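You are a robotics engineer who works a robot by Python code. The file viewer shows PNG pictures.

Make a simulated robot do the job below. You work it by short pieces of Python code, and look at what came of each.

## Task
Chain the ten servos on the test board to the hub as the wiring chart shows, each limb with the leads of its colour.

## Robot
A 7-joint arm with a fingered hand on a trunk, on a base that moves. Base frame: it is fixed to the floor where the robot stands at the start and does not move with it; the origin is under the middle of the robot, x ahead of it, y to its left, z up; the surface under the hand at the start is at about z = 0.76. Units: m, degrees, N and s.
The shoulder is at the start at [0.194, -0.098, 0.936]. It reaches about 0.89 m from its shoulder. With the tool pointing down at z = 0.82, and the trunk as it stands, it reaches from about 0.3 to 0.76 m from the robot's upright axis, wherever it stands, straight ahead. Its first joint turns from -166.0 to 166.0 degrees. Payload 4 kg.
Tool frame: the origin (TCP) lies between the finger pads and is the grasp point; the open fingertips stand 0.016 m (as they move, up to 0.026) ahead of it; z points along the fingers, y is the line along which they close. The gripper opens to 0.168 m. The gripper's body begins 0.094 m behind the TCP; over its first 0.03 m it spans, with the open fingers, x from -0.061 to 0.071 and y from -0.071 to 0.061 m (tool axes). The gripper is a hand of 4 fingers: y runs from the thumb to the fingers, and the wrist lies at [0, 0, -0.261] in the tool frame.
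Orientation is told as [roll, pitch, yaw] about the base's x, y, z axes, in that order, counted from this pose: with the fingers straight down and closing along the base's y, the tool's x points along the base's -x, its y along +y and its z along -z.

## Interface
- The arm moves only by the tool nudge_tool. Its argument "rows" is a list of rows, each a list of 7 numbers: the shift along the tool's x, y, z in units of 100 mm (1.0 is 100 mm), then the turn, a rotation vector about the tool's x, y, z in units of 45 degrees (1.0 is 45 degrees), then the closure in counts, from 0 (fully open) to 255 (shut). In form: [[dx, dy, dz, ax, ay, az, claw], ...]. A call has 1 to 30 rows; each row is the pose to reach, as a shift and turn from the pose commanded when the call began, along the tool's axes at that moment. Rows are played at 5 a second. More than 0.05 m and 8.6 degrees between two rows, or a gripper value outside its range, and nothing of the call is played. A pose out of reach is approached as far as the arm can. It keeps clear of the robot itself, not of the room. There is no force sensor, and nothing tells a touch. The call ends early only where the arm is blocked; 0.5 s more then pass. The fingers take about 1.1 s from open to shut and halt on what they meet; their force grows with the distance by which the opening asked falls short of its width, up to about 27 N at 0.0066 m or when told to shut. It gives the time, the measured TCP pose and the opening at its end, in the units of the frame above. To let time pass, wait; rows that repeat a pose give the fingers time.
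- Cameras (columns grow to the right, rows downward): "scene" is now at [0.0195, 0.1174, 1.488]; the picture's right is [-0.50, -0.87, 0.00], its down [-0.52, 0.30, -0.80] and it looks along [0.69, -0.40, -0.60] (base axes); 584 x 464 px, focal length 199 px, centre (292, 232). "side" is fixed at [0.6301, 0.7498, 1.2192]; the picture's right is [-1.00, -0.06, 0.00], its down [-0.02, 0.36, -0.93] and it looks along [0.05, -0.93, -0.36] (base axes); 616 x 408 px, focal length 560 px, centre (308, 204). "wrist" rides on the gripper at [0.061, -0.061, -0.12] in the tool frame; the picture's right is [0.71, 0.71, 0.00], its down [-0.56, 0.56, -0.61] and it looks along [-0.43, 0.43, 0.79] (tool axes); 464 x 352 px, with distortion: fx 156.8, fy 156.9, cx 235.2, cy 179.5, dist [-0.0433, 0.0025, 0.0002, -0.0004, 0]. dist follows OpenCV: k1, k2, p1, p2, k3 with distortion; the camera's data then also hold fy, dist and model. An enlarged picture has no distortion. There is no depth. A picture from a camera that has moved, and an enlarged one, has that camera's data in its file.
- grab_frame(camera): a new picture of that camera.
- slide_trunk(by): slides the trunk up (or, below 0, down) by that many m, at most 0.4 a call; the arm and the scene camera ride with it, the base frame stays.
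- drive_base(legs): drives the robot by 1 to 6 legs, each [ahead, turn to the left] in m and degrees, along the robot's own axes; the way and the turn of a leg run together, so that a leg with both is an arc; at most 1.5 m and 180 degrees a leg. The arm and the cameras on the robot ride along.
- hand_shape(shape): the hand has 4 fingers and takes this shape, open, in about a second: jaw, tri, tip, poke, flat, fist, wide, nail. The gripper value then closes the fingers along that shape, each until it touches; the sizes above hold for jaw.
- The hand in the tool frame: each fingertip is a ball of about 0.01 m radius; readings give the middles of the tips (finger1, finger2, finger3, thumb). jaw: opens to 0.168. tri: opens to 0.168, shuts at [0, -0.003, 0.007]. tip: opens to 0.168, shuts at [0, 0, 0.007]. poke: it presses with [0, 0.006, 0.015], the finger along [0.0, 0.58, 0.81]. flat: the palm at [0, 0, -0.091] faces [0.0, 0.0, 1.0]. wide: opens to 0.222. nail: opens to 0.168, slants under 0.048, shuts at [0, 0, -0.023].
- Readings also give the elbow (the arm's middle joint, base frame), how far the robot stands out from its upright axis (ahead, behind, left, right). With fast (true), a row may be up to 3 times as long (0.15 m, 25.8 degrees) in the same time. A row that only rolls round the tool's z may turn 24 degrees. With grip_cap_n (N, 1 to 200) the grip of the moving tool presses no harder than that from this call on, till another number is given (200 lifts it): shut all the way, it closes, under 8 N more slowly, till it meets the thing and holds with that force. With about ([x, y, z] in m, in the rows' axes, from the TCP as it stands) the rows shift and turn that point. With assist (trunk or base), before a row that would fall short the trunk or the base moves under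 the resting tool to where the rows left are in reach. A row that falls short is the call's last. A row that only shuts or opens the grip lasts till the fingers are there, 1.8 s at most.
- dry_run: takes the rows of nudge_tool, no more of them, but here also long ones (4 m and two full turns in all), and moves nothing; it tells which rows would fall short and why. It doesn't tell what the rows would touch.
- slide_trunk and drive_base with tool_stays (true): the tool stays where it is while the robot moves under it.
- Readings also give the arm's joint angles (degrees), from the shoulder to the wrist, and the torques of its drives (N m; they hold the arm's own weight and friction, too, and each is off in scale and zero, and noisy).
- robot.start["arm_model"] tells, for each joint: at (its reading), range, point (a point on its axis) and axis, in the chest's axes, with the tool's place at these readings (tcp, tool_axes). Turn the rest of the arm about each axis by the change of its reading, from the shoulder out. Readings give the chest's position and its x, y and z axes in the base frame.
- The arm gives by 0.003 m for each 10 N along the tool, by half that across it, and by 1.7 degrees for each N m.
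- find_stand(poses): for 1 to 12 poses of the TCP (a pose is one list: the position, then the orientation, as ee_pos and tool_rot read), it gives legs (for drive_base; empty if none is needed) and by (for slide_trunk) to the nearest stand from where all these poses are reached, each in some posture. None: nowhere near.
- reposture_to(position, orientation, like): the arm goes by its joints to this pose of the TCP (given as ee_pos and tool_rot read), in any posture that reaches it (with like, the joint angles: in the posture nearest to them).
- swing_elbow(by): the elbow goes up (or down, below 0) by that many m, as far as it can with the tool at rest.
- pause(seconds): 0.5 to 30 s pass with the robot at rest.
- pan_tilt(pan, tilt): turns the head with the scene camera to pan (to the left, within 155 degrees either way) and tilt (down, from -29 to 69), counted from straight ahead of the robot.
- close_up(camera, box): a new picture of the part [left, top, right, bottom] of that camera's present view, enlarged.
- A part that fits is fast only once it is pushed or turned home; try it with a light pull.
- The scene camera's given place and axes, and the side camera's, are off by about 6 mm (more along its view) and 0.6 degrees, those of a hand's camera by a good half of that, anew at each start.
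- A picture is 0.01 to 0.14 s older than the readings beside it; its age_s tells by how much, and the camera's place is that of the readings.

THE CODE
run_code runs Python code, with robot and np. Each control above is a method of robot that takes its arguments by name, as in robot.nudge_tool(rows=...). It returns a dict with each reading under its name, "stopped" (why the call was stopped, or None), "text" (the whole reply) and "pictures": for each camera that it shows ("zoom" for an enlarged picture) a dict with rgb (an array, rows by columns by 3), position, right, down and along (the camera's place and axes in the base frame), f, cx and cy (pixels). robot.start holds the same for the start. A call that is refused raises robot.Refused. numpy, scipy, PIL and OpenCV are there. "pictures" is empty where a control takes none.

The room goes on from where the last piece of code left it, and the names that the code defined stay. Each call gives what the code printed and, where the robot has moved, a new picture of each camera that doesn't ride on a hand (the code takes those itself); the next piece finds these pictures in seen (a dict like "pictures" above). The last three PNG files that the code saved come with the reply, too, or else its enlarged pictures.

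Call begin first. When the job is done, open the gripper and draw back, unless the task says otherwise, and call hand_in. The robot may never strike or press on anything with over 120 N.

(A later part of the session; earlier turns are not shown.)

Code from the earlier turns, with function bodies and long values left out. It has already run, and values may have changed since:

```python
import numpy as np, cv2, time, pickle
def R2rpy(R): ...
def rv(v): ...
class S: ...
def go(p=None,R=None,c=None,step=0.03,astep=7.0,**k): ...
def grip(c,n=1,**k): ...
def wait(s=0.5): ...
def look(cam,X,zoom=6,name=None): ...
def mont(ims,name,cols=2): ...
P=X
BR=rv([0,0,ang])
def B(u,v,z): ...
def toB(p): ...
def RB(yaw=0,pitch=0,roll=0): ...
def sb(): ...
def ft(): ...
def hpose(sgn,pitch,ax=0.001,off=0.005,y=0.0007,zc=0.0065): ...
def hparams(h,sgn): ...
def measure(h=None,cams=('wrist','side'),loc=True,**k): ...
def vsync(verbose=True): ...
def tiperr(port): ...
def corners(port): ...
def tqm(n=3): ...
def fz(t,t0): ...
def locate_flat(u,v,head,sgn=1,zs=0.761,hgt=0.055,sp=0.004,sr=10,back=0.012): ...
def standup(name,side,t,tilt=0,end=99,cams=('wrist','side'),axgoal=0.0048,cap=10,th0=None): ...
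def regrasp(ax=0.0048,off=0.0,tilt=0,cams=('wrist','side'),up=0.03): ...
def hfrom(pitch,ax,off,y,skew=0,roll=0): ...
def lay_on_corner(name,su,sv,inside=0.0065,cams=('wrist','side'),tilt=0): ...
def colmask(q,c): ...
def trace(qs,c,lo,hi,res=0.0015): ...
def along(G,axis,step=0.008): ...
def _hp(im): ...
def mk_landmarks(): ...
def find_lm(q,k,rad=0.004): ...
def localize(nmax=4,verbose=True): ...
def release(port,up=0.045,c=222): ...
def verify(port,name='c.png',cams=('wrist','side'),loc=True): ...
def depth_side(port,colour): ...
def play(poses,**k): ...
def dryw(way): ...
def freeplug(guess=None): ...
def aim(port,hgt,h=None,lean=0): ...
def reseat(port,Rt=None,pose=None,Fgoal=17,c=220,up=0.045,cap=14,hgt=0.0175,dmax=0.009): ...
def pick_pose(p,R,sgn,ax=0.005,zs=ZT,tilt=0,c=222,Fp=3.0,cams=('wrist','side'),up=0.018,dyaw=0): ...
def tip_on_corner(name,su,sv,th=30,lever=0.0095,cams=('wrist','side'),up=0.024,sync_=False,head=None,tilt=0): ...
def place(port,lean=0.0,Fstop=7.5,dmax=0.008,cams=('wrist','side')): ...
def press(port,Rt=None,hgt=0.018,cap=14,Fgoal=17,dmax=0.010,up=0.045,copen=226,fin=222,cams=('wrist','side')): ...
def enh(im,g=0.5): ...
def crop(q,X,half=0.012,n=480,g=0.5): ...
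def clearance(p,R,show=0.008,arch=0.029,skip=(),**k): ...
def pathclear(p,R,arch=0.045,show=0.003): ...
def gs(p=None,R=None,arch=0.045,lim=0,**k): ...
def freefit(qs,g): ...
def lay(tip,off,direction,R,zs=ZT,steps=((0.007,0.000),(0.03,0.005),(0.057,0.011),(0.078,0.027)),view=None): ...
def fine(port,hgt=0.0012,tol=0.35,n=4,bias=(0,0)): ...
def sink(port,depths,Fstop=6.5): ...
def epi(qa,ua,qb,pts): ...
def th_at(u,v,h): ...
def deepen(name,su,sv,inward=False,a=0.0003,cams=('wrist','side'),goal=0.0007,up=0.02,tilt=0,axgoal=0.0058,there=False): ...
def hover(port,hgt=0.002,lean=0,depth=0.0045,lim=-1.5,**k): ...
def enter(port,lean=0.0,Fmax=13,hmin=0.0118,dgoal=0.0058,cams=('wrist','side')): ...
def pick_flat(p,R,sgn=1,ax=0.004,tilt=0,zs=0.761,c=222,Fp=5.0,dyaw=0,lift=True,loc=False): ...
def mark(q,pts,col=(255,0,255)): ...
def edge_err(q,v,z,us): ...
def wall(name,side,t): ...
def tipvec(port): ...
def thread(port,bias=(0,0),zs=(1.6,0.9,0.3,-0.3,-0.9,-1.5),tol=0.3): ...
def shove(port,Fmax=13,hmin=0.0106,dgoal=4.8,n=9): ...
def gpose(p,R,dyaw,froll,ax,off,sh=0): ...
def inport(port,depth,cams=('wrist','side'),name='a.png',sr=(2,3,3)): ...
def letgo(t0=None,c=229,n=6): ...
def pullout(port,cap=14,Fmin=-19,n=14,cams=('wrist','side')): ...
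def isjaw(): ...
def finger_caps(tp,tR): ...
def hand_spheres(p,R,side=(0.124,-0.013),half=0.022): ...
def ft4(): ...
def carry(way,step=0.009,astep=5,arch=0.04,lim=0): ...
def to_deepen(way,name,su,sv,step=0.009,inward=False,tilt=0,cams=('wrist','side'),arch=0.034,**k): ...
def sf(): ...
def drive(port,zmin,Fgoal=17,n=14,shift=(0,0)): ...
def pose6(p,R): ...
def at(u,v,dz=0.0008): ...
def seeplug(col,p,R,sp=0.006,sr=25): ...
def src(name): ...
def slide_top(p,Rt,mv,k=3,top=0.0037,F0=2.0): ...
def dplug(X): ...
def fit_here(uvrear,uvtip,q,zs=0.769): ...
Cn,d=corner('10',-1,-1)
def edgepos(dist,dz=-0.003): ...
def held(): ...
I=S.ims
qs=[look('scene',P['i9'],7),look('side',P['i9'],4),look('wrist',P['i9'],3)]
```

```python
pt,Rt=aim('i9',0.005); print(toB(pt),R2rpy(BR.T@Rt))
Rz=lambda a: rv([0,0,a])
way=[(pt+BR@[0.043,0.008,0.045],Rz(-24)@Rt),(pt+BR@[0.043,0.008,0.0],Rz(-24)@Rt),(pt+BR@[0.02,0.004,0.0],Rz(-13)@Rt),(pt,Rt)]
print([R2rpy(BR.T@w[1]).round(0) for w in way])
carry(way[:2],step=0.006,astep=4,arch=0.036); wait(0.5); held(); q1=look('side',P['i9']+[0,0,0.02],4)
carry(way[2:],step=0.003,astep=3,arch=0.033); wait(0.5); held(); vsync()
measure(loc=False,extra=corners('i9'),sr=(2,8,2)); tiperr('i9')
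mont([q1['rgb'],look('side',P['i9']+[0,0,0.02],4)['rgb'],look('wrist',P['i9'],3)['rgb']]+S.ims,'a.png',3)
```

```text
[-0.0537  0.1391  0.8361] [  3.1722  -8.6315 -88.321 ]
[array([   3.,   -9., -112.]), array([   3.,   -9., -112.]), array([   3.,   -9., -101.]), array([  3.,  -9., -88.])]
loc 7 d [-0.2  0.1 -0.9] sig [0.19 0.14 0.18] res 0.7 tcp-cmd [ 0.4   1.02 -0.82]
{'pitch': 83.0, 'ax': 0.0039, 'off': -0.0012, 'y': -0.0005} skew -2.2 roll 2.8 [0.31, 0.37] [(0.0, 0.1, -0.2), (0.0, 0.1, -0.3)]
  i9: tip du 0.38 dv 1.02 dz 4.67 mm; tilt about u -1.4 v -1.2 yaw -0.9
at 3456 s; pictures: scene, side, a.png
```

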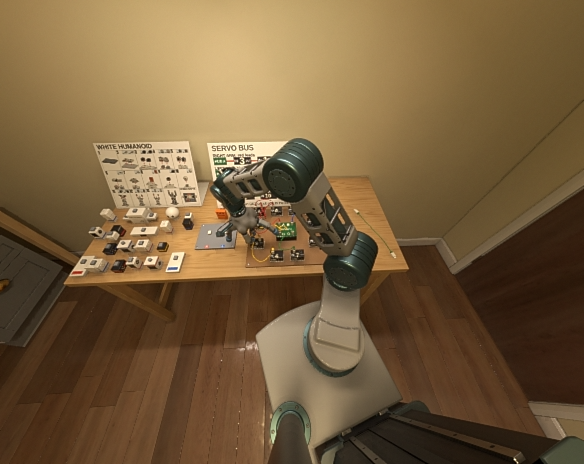

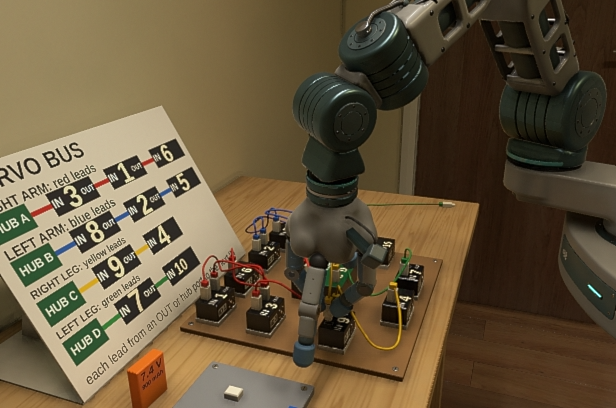

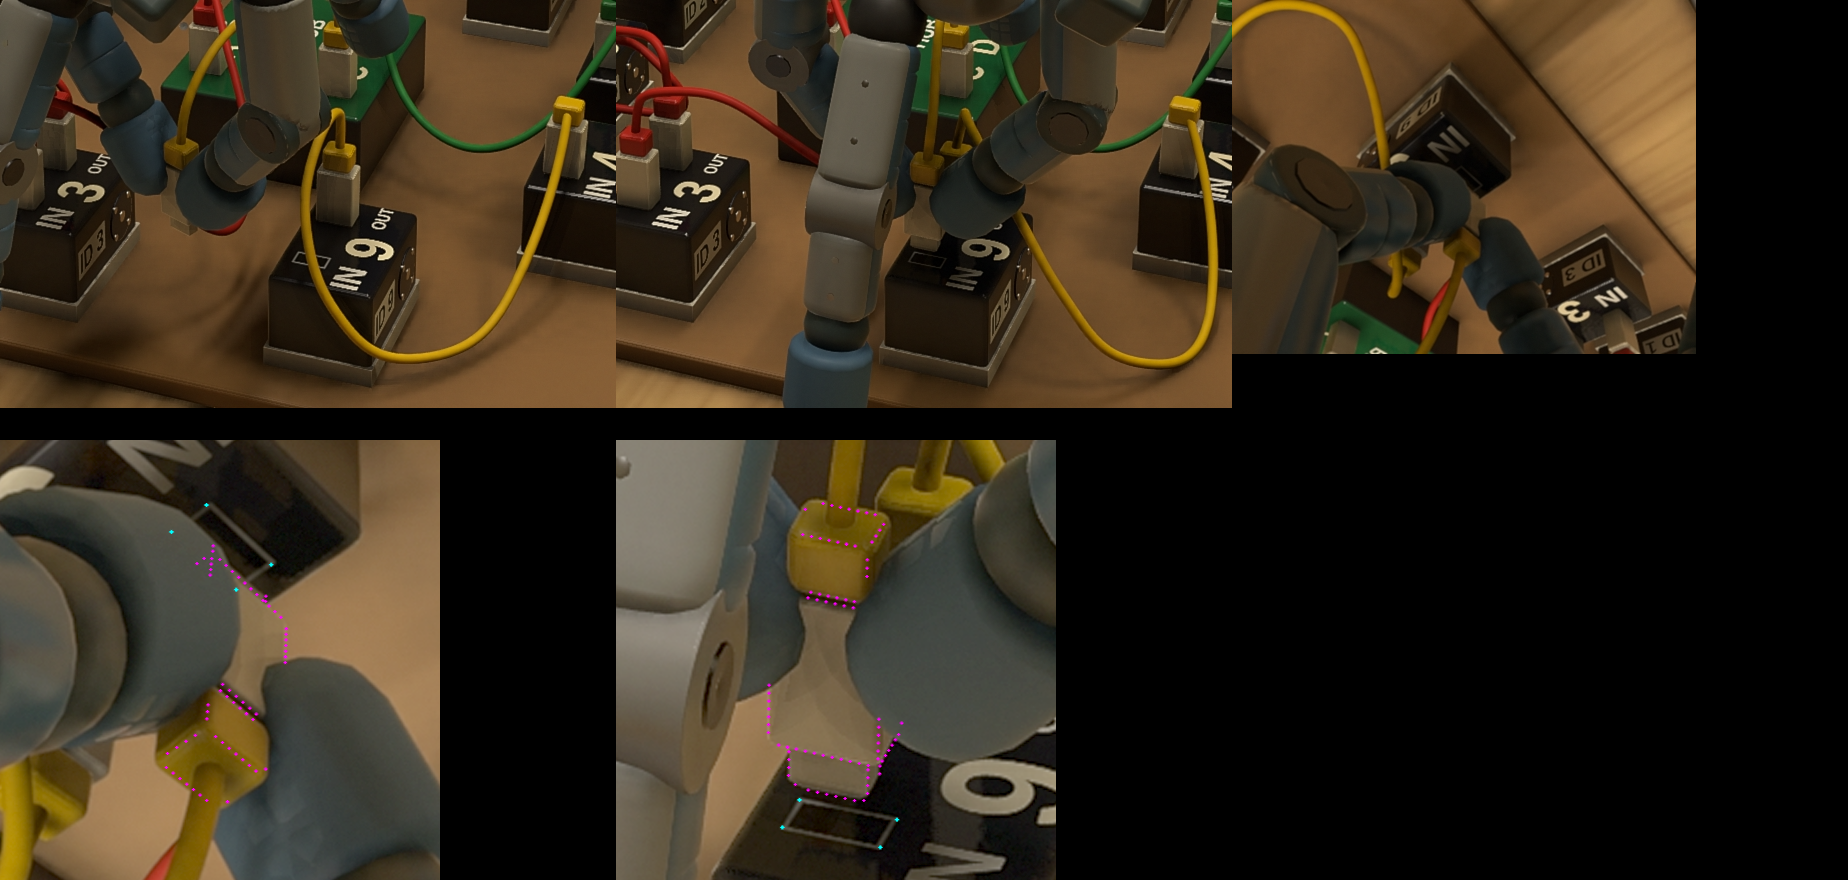

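```python
print(hover('i9',0.002)); I=S.ims
e,F=thread('i9',bias=(0,0.5)); print(e,F); mont(I+S.ims,'a.png',4)
```

```text
rot [  2.3  -7.  -87.4] {}
loc 7 d [-0.5  0.5  0.3] sig [0.19 0.14 0.17] res 0.9 tcp-cmd [-0.16 -0.39  1.36]
{'pitch': 82.9, 'ax': 0.004, 'off': -0.0011, 'y': -0.0004} skew -2.2 roll 3.2 [0.34, 0.38] [(0.0, 0.1, -4.6), (0.0, 0.1, -4.9)]
  i9: tip du 0.01 dv -0.51 dz 3.27 mm; tilt about u 0.0 v -0.3 yaw -0.3
(array([ 0.0111, -0.5052,  3.2673]), array([ 0.0469, -0.2858, -0.3251]))
thread [(0.2, -0.1, 1.5, 0.5), (0.1, 0.5, 0.7, 0.6), (0.1, 0.5, 0.7, 0.5), (0.0, 0.6, 0.0, 2.0), (-0.0, 0.7, -0.4, 2.8), (-0.1, -0.0, -1.3, 4.7)]
{'pitch': 79.1, 'ax': 0.0039, 'off': -0.0012, 'y': -0.0003} skew -1.5 roll 4.2 [0.35, 0.38] [(0.1, 1.3, -0.0)]
  i9: tip du 0.22 dv 1.46 dz -1.06 mm; tilt about u 4.0 v -0.8 yaw -0.6
[ 0.222   1.4586 -1.0614] 4.7
at 3469 s; pictures: scene, side, a.png
```

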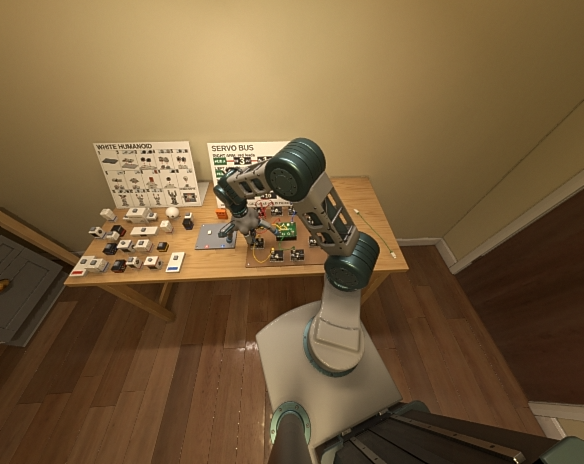

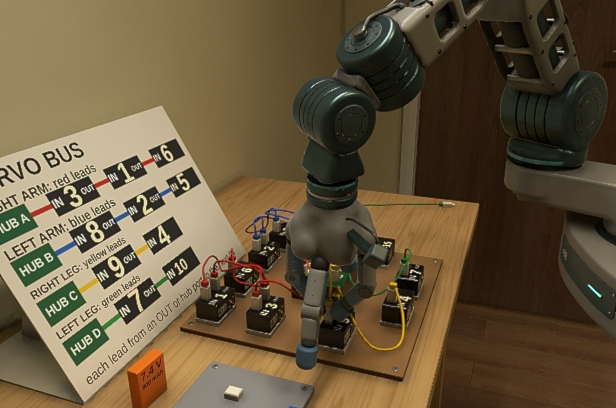

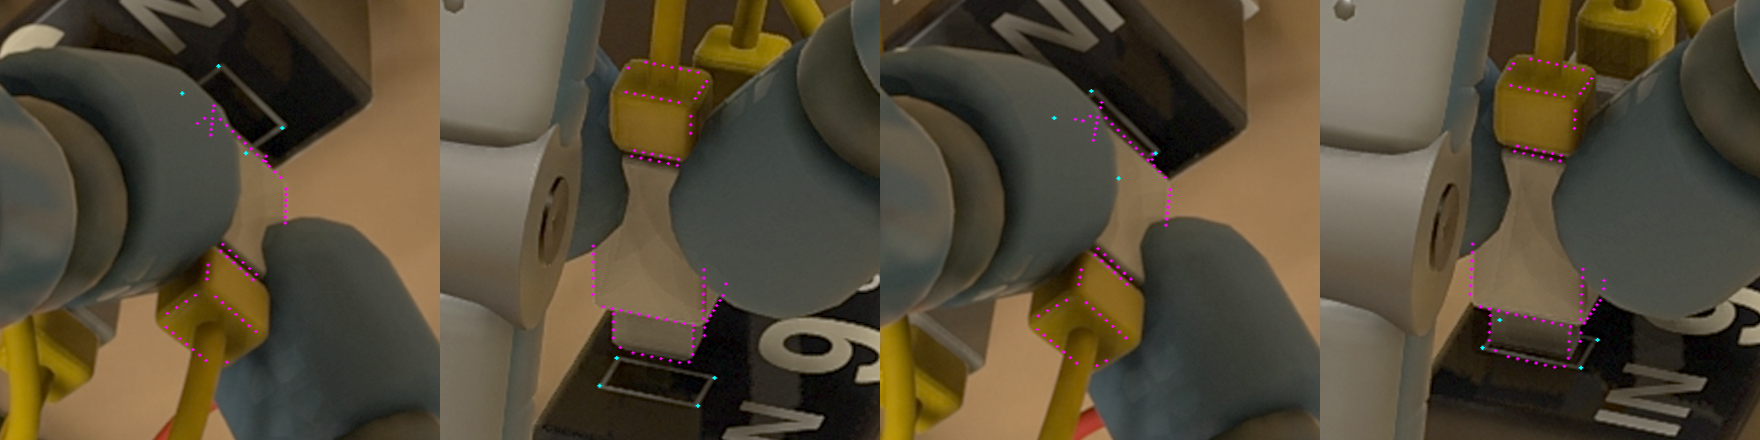

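```python
go(S.cp+BR@[0,0.0014,0],step=0.0007); wait(0.5); localize(verbose=False); measure(loc=False,extra=corners('i9'),n=2,sr=(1.5,4,1.5),sp=(0.0008,0.0005,0.0007)); e,a=tiperr('i9'); I=S.ims
print(fz(tqm(1),S.t0))
if abs(a[0])<3.5 and e[2]<-0.5:
    ok=shove('i9',Fmax=12.5,dgoal=5); print(ok,ft())
mont(I+S.ims,'a.png',4)
```

```text
{'pitch': 81.6, 'ax': 0.0039, 'off': -0.001, 'y': -0.0003} skew -1.4 roll 3.7 [0.38, 0.36] [(0.0, 0.2, -0.1)]
  i9: tip du 0.26 dv 1.31 dz -1.26 mm; tilt about u 1.5 v -1.0 yaw -0.3
4.2
shove [(5.6, 2.0), (8.0, 2.4), (8.8, 2.6), (10.7, 3.2), (11.6, 3.3), (2.8, 7.3)]
{'pitch': 79.9, 'ax': 0.0016, 'off': 0.002, 'y': 0.0001} skew -2.0 roll 2.4 [0.44, 0.34] [(0.1, 0.2, -0.1), (0.1, 0.1, -0.2)]
  i9: tip du 0.92 dv -1.19 dz -5.05 mm; tilt about u 3.0 v -0.3 yaw 1.0
True w=4.2 f2=[-0.4 10.   6.2] th=[  0.  -10.    6.3] side=[98.6  5.2] z=0.8233 tq=[-18.01, -3.9]
at 3478 s; pictures: scene, side, a.png
```

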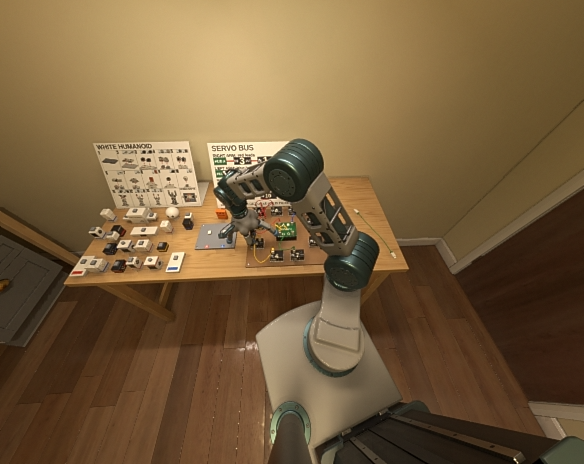

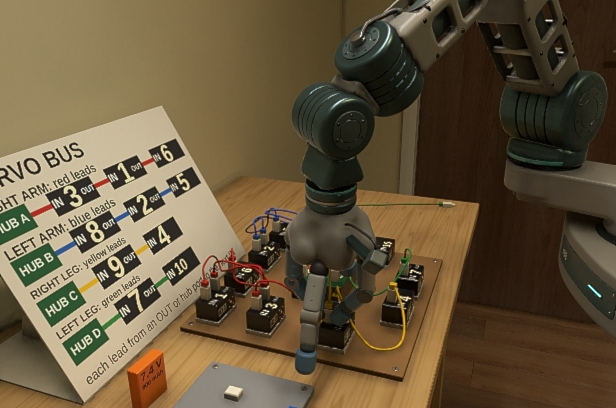

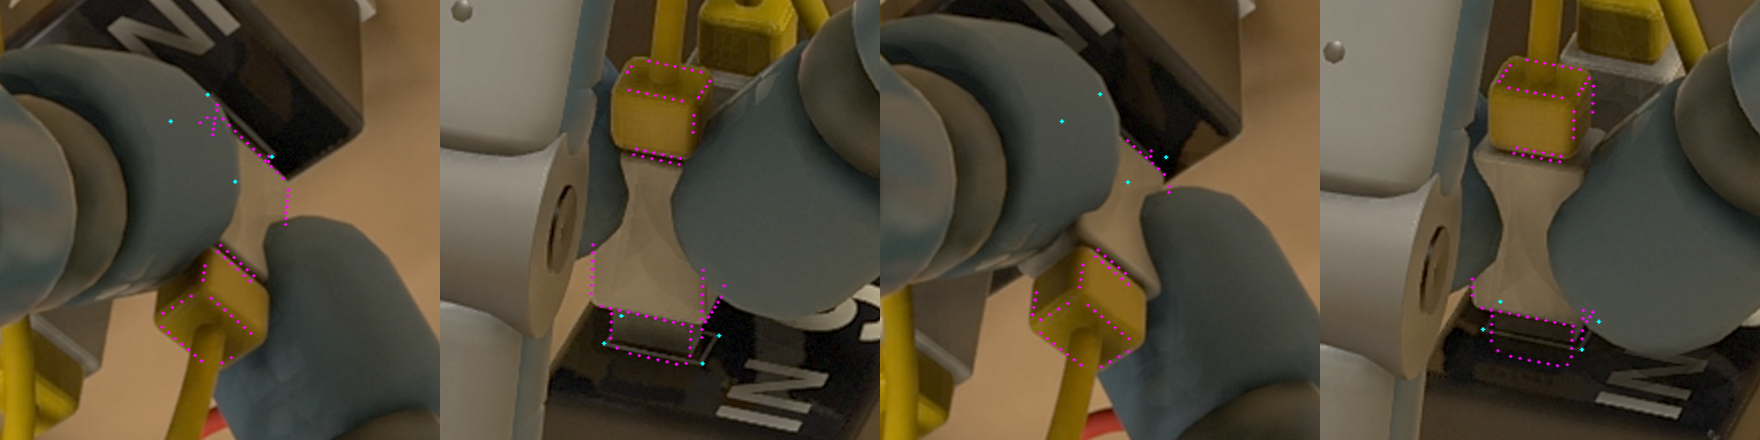

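```python
letgo(c=229); inport('i9',0.005,name='b.png')
Rp=RB(-90,0,-4); print(R2rpy(BR.T@Rp), (BR.T@Rp@[-1,0,0]).round(3))
print(clearance(P['i9']+[0,0,0.018],Rp,side=(0.098,0.004),half=0.011,show=0.008))
```

```text
ease [1.5, -0.4]
w=16.4 f2=[ 0.1 18.   6.9] th=[  0.1 -17.9   6.9] side=[124. -13.] z=0.8251 tq=[-19.21, -4.39]
inport [0.39, 0.38]  i9: tip du -0.52 dv 1.10 dz -2.13 mm; tilt about u 2.3 v -1.0 yaw 4.0
[ -0.  -4. -90.] [ 0.    -0.998  0.07 ]
{'pinch+1/s9': 1.6, 'pinch-1/s9': 1.5}
at 3484 s; pictures: scene, side, b.png
```

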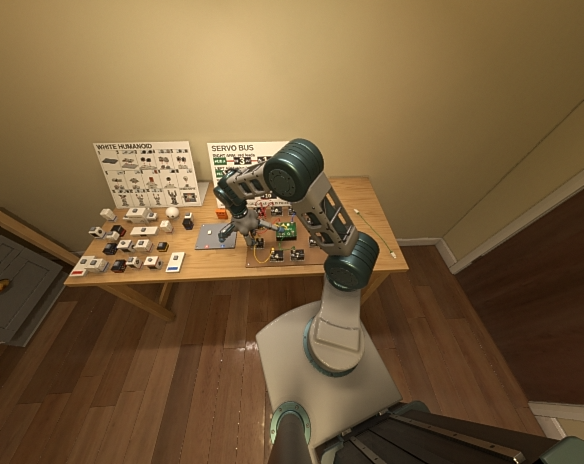

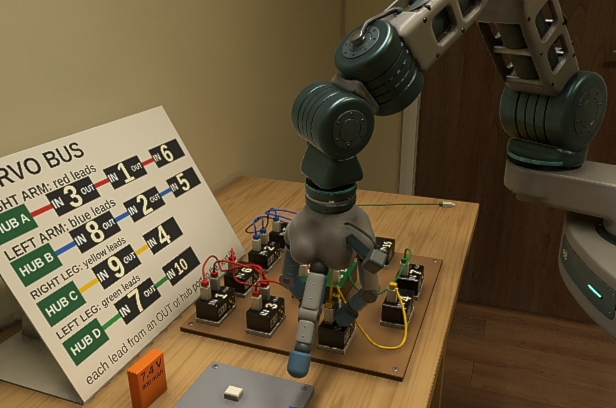

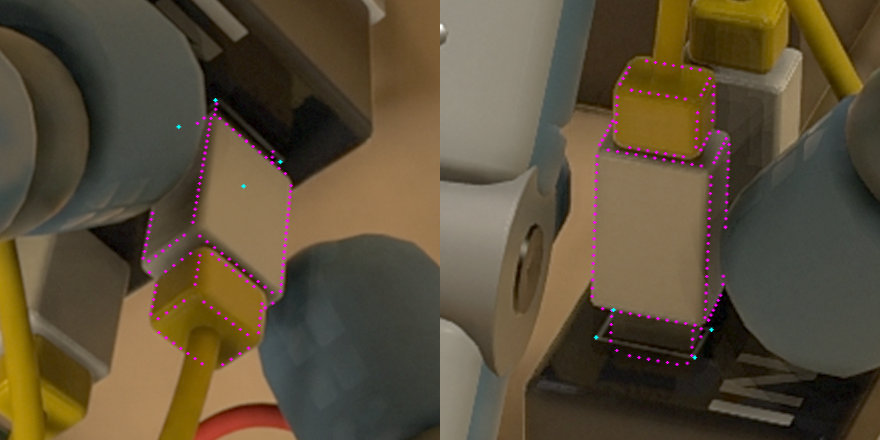

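```python
print(press('i9',Rp,hgt=0.0195,dmax=0.013,copen=229,duv=(0,0.0005)))
mont(S.ims+[look('side',P['i9']+[0,0,0.02],4)['rgb']],'c.png',3)
```

```text
w=6.8 f2=[-0.9 14.1  7.4] th=[ -0.7 -11.7   6.6] side=[114.2  -3.3] z=0.8292 tq=[-19.68, -4.74]
press [(4.5, 0.3), (8.3, 1.0), (9.6, 1.5), (10.6, 1.6), (12.1, 2.1), (10.7, 2.9), (10.4, 6.3), (10.6, 6.5), (13.6, 6.8), (15.8, 6.4), (17.7, 6.9)]
verify [0.38, 0.39]  i9: tip du -0.03 dv 0.76 dz -6.99 mm; tilt about u 0.1 v -0.7 yaw 2.6
True
at 3505 s; pictures: scene, side, c.png
```

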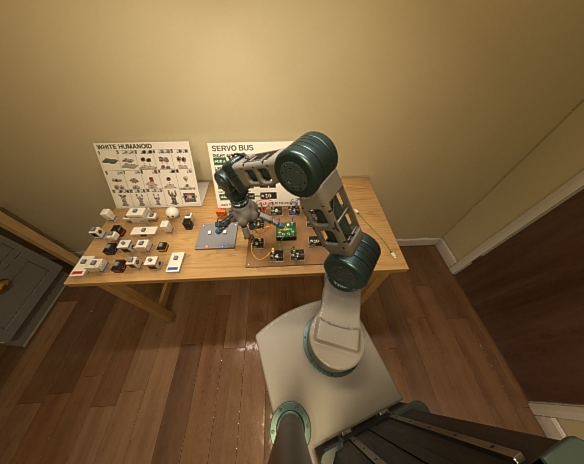

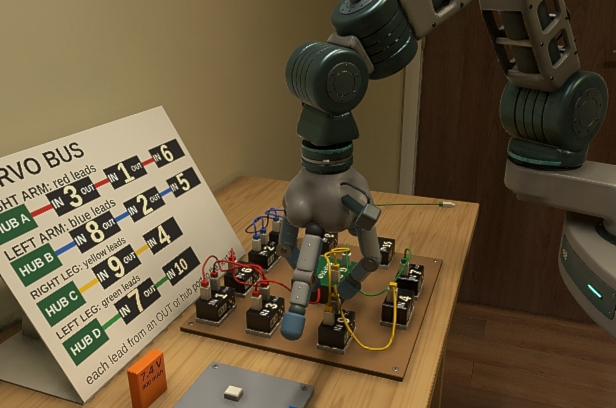

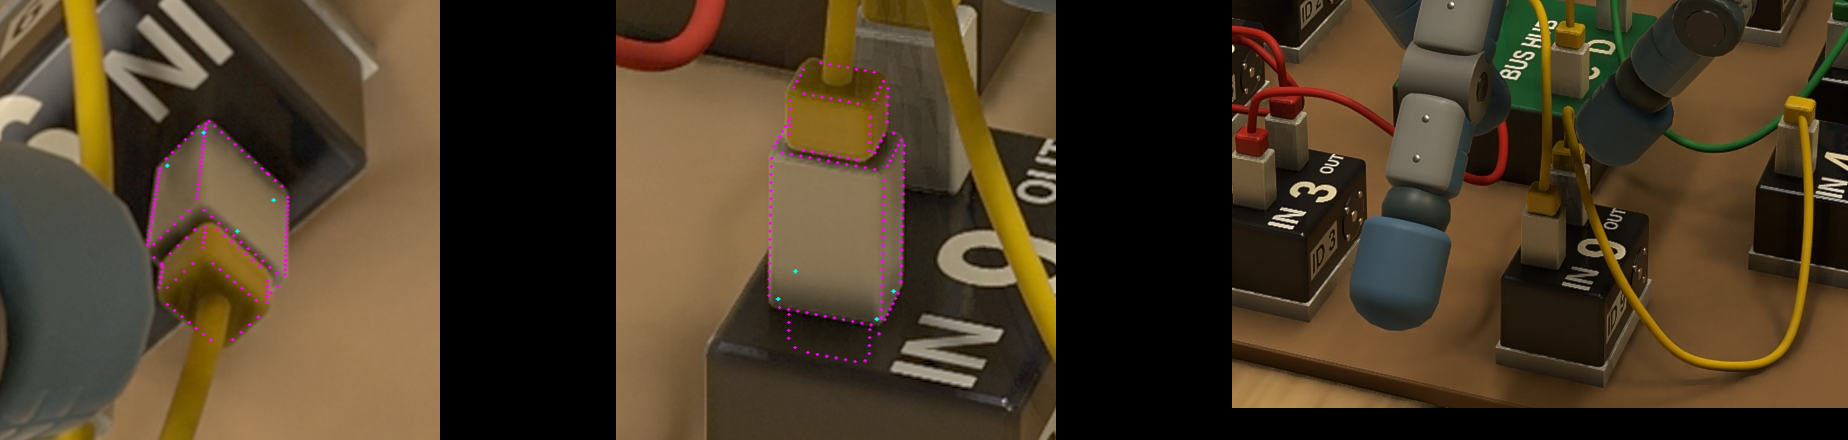

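```python
grip(205); go(S.cp+[0,0,0.07],RB(-90),step=0.006); wait(0.5); q0=look('side',P['o9']+[0,0,0.03],2.5)
go(B(-0.06,-0.10,0.96),RB(-45),step=0.02,astep=8); go(B(-0.08,-0.36,0.93),RB(10),step=0.02,astep=8); sb(); S.colour='green'
qs=[look('scene',B(0,-0.35,0.765),2.5),look('wrist',B(-0.128,-0.448,0.765),2),look('side',B(0,-0.4,0.765),3)]; mont([q0['rgb']]+[q['rgb'] for q in qs],'a.png',2)
```

```text
t 3515.1 B [-0.0792 -0.3613  0.9289] cmdB [-0.08 -0.36  0.93] rotB [ 0.   0.  10.3] w 0.0324 q [91.4, -59.2, 9.3, 110.9, 0.0, 59.8, -115.2]
at 3515 s; pictures: scene, side, a.png
```

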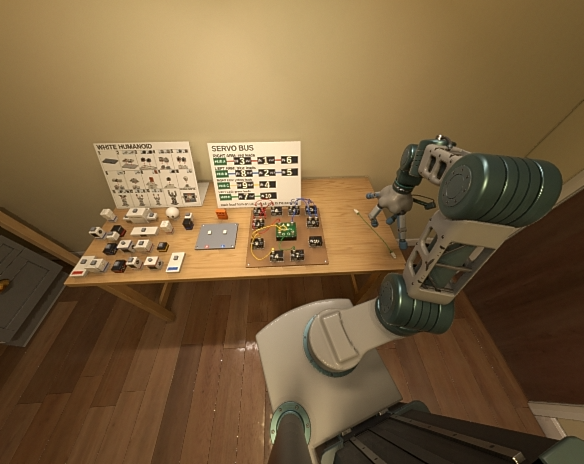

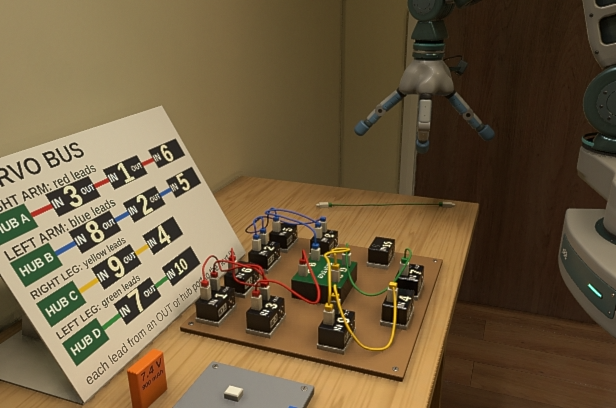

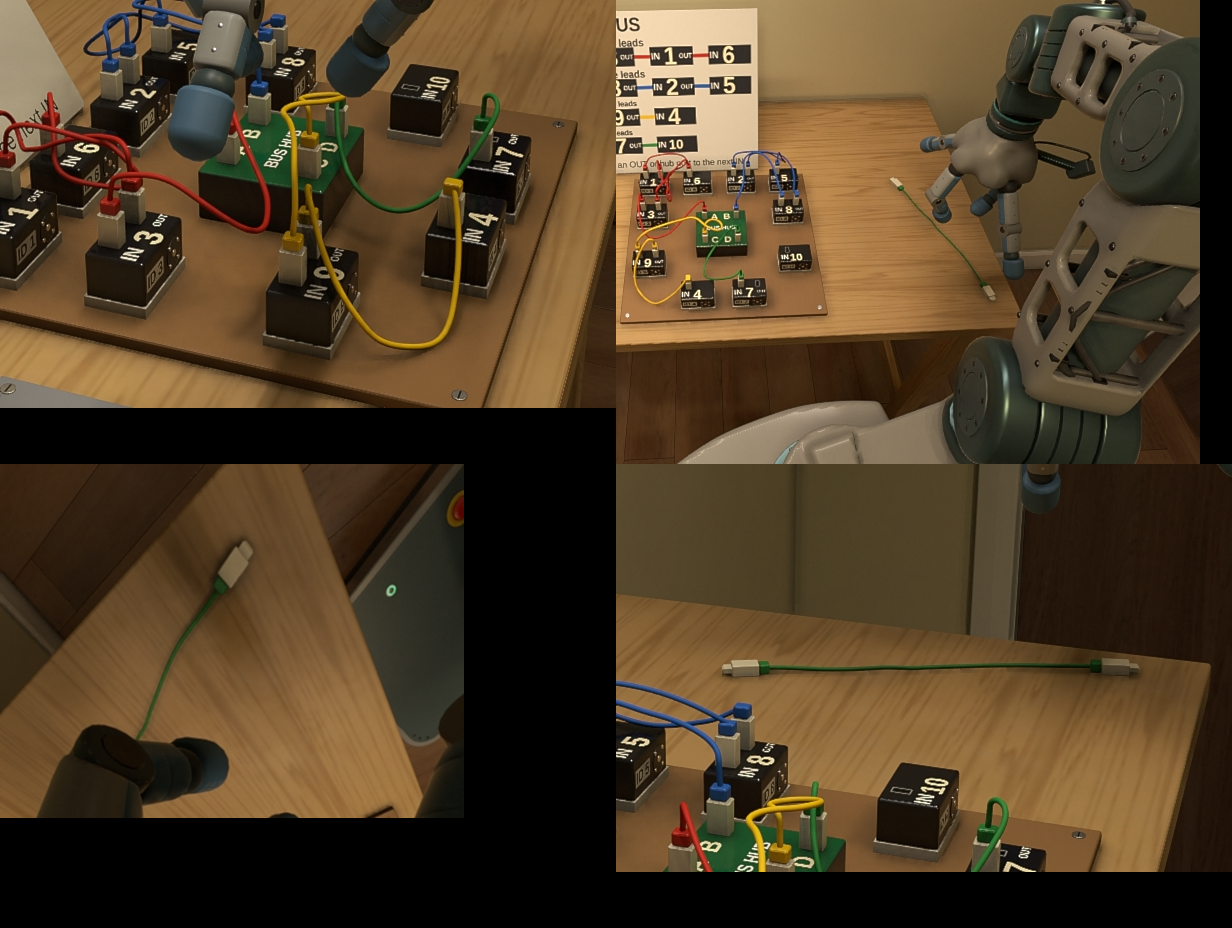

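```python
c,hd=fit_here((217,591-464),(247,545-464),qs[1],zs=0.761); print(c,hd)
grip(222,grip_cap_n=3)
p,R=locate_flat(c[0],c[1],hd,1,0.761); sb()
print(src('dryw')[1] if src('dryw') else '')
print(dryw([(B(-0.125,-0.448,0.78),RB(hd+180)),(B(-0.11,-0.33,0.785),RB(-15)),(B(-0.10,-0.23,0.785),RB(-25))]))
```

```text
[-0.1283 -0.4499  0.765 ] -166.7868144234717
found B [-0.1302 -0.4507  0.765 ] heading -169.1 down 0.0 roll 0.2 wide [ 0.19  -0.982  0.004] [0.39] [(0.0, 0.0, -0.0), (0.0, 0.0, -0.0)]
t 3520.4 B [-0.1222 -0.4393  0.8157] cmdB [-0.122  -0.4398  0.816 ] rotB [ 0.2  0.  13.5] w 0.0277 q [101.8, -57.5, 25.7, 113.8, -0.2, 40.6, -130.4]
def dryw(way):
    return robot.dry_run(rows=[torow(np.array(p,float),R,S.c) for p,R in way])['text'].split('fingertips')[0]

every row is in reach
at 3520 s; pictures: scene, side, a.png
```

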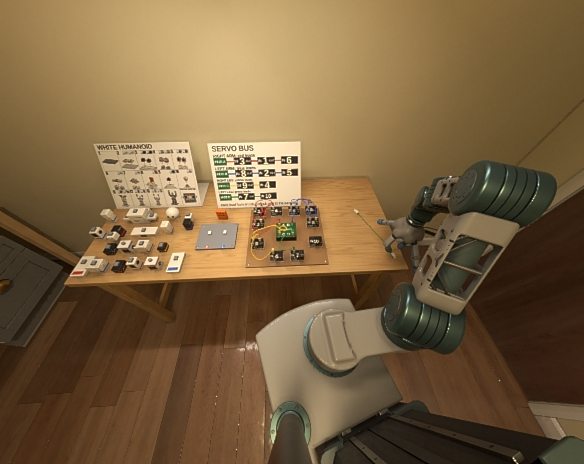

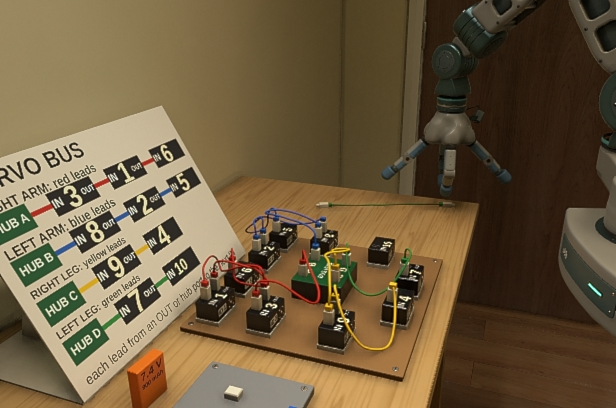

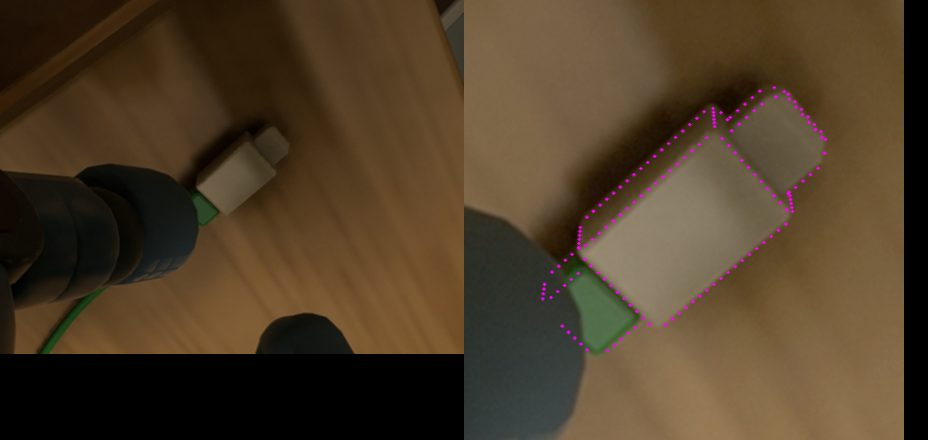

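```python
ok=pick_flat(p,R,1,ax=0.004,zs=0.761,Fp=7,lift=False); print(ok,ft(),toB(S.cp))
z0=S.cp[2]; u,v,_=toB(S.cp)
carry([(B(u,v,z0+0.006),S.cR),(B(-0.136,-0.39,z0+0.007),RB(5)),(B(-0.133,-0.32,z0+0.007),RB(-8)),(B(-0.118,-0.265,z0+0.007),RB(-20)),(B(-0.10,-0.228,z0+0.007),RB(-28))],step=0.011,astep=5,lim=-3); print(ft())
q=look('wrist',S.p,3); go(np.r_[S.cp[:2],z0+0.002],step=0.002); grip(222); go(S.cp+[0,0,0.04],step=0.006)
q2=look('wrist',B(-0.1,-0.228,0.765),3); mont([q['rgb'],q2['rgb'],look('scene',B(0,-0.28,0.765),3)['rgb']],'b.png',3)
```

```text
{}
seen B [-0.13   -0.4496  0.765 ] heading -168.4 down -0.0 roll 0.4 wide [ 0.201 -0.98   0.008] [0.4] [(0.0, 0.1, -0.0)]
down -0.0034 9.1 w=22.5 f2=[ 0.7 19.8  5.7] th=[  0.  -21.1   6.8] side=[124.4 -13.2] z=0.7770 tq=[-13.47, -3.05]
w=9.0 f2=[-0.1 14.8  6. ] th=[ -0.5 -12.5   7. ] side=[116.   -6.6] z=0.7774 tq=[-12.6, -1.73]
w=9.8 f2=[-0.1 14.8  6. ] th=[ -0.7 -13.3   5.9] side=[113.4  -3.1] z=0.7794 tq=[-17.49, -3.84]
{'pitch': 0.0, 'ax': 0.0042, 'off': 0.0059, 'y': 0.0004} skew 0.3 roll 2.6 [0.41] [(0.0, 0.1, -0.0)]
True w=9.8 f2=[-0.1 14.8  6. ] th=[ -0.7 -13.3   5.9] side=[113.4  -3.1] z=0.7776 tq=[-17.49, -3.84] [-0.1261 -0.4488  0.7781]
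w=9.8 f2=[-0.1 14.8  6. ] th=[ -0.7 -13.3   5.9] side=[113.4  -3.1] z=0.7852 tq=[-13.99, -3.09]
at 3540 s; pictures: scene, side, a.png, b.png
```

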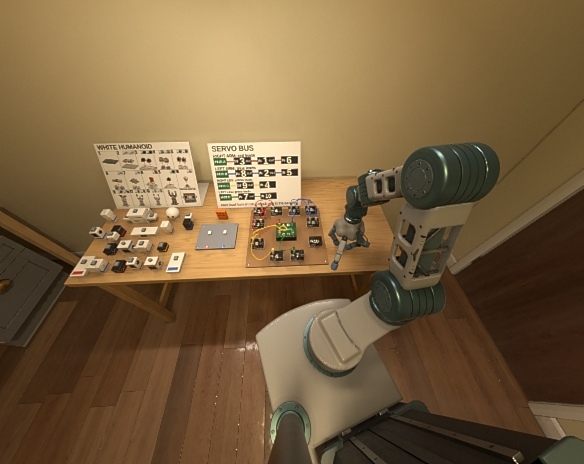

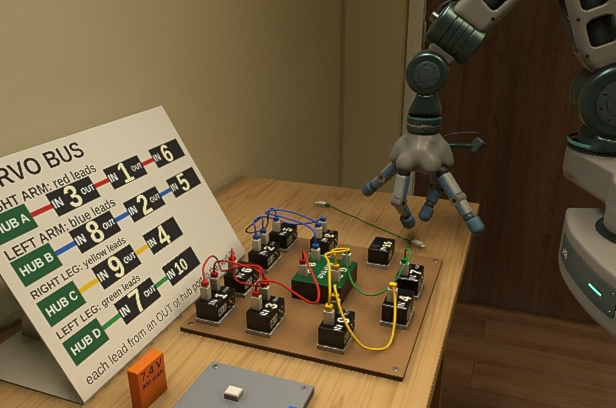

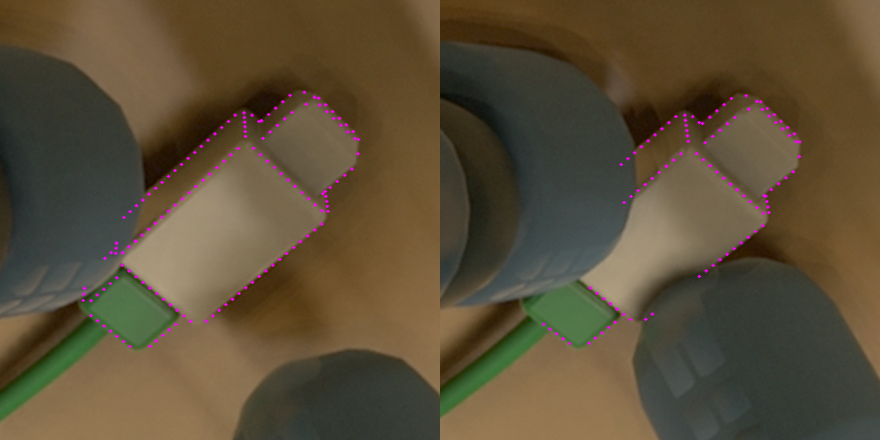

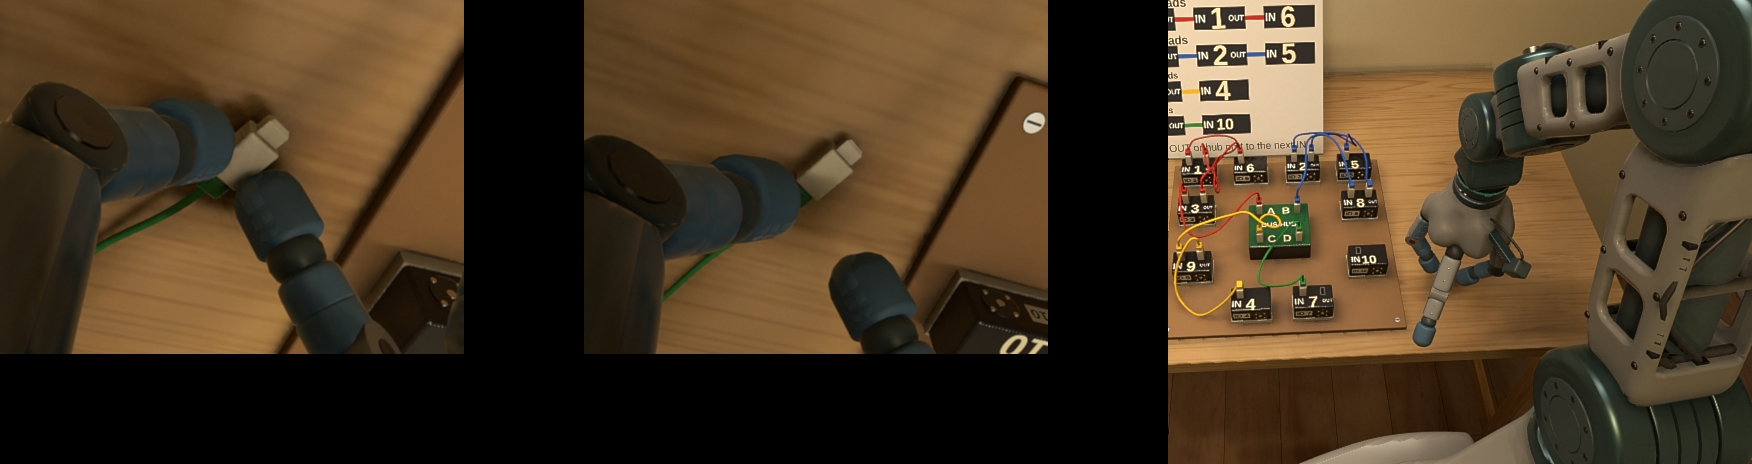

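```python
p,R=locate_flat(-0.1035,-0.226,152,1,0.761)
ok=pick_flat(p,R,1,ax=0.004,zs=0.761,Fp=7); print(ok,ft(),toB(S.cp))
if ok:
    u,v,_=toB(S.cp)
    to_deepen([(B(u,v+0.01,0.83),S.cR),(B(-0.092,-0.15,0.838),RB(-35)),(B(-0.082,-0.105,0.838),RB(-45))],'10',-1,1,goal=0.0005)
    print(hparams(S.h,S.sgn))
```

```text
found B [-0.1059 -0.2254  0.765 ] heading 149.2 down -0.0 roll -0.0 wide [-0.512 -0.859 -0.001] [0.43] [(0.0, 0.1, -0.0), (0.0, 0.0, -0.0)]
{}
seen B [-0.1043 -0.2248  0.765 ] heading 149.7 down -0.1 roll 0.1 wide [-0.505 -0.863  0.001] [0.48] [(0.0, 0.0, -0.0)]
down -0.0026 8.9 w=22.8 f2=[ 0.1 20.2  5.8] th=[ -0.3 -20.2   5.4] side=[123.8 -13.1] z=0.7771 tq=[-11.08, -2.66]
w=9.2 f2=[ 0.1 14.4  7.1] th=[ -0.3 -12.8   7.3] side=[117.9  -7.5] z=0.7777 tq=[-10.93, -2.38]
w=9.1 f2=[ 0.1 14.4  7.1] th=[ -0.3 -12.8   7.3] side=[112.2  -2.7] z=0.7924 tq=[-13.39, -3.37]
{'pitch': -0.5, 'ax': 0.0048, 'off': 0.0062, 'y': 0.0001} skew 1.1 roll 0.9 [0.42] [(0.0, 0.2, -0.0)]
True w=9.1 f2=[ 0.1 14.4  7.1] th=[ -0.3 -12.8   7.3] side=[112.2  -2.7] z=0.7930 tq=[-13.39, -3.37] [-0.1009 -0.2268  0.7929]
loc 10 d [0.  0.1 0.3] sig [0.12 0.13 0.14] res 17.8 tcp-cmd [-1.7  -0.68 -0.46]
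{'pitch': 0.2, 'ax': 0.0048, 'off': 0.0065, 'y': 0.0001} skew -0.0 roll 0.3 [0.46, 0.33] [(0.0, 0.3, -0.0)]
{'pinch+1/s10': 0.8, 'pinch-1/s10': 0.8}
{'pitch': 2.1, 'ax': 0.0052, 'off': 0.0009, 'y': -0.0001} skew 0.2 roll 1.3 [0.47, 0.37] [(0.0, 0.2, -0.7)]
{'pitch': 0.9, 'ax': 0.0052, 'off': 0.0008, 'y': -0.0003} skew 0.4 roll 0.2 [0.45, 0.36] [(0.0, 0.1, -0.0)]
w=6.6 f2=[-0.1 13.6  6.9] th=[ -0.2 -11.    5.7] side=[112.2  -2.7] z=0.8388 tq=[-13.67, -4.12]
{'pitch': 0.9, 'ax': 0.0052, 'off': 0.0008, 'y': -0.0003}
at 3563 s; pictures: scene, side, a.png
```

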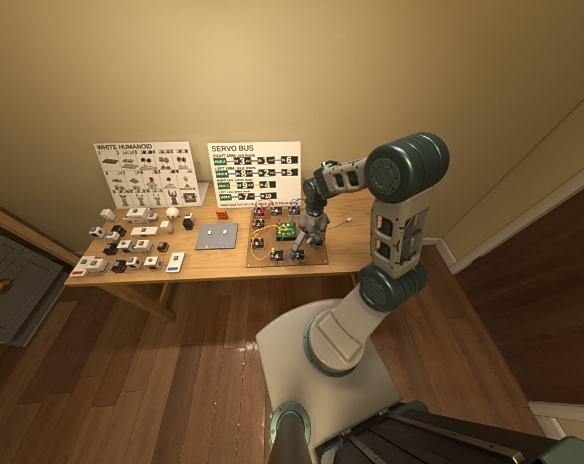

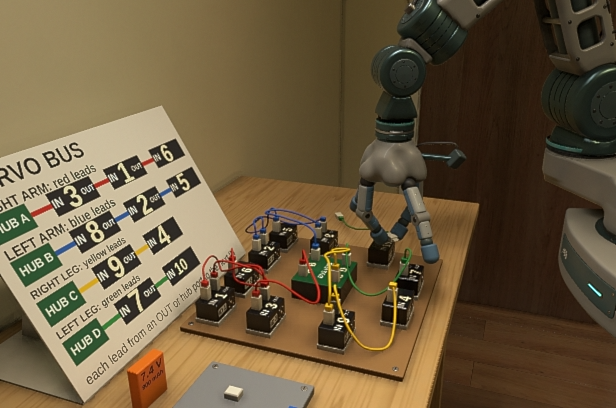

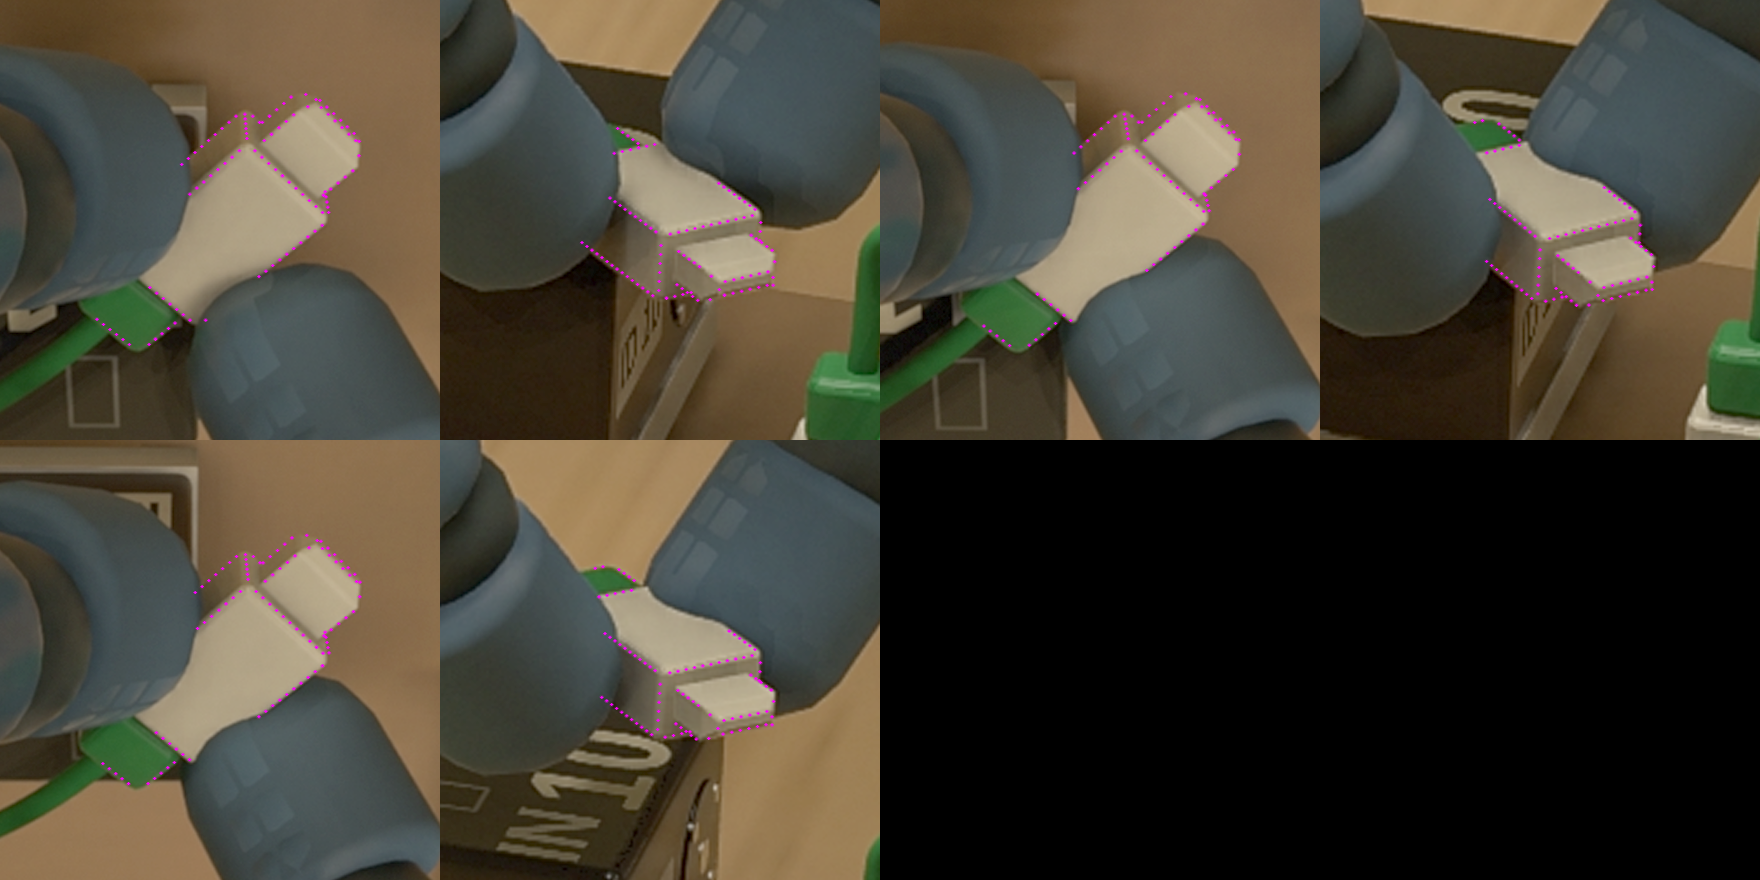

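```python
h=tip_on_corner('10',-1,1,th=38); hp=hparams(S.h,S.sgn); print(hp)
if hp['pitch']<23: h=tip_on_corner('10',-1,1,th=42)
gs(B(-0.085,-0.105,0.842),step=0.006); gs(B(-0.075,-0.185,0.842),step=0.006); gs(B(-0.062,-0.185,0.842),RB(-90),step=0.006,astep=4); held()
standup('10','R',-0.062,0,end=98); print(hparams(S.h,S.sgn))
```

```text
{}
{'pitch': 25.2, 'ax': 0.005, 'off': -0.0007, 'y': -0.0001} skew 0.6 roll -0.6 [0.49, 0.45] [(0.0, 0.0, -0.1), (0.0, 0.0, -0.1)]
{'pitch': 25.2, 'ax': 0.005, 'off': -0.0007, 'y': -0.0001}
{}
loc 4 d [-2.  -0.2  0.6] sig [0.16 0.21 0.24] res 14.2 tcp-cmd [-0.14 -1.39  0.28]
{'pitch': 23.2, 'ax': 0.0048, 'off': 0.0002, 'y': 0.0003} skew -0.2 roll -2.0 [0.48, 0.4] [(0.1, 0.1, -0.1)]
{'pitch': 42.7, 'ax': 0.0041, 'off': 0.0004, 'y': 0.0} skew -0.6 roll -0.8 [0.38, 0.35] [(0.0, 0.1, -0.1)]
{'pitch': 91.1, 'ax': 0.0036, 'off': 0.0015, 'y': -0.0002} skew -3.7 roll -1.4 [0.36, 0.37] [(0.0, 0.1, -0.0), (0.0, 0.0, -0.0), (0.0, 0.1, -0.0)]
w=4.8 f2=[-0.1  8.8  5.5] th=[  0.  -10.4   5.7] side=[98.1  4.7] z=0.8384 tq=[-13.77, -4.3]
{'pitch': 91.1, 'ax': 0.0036, 'off': 0.0015, 'y': -0.0002}
at 3592 s; pictures: scene, side, a.png
```

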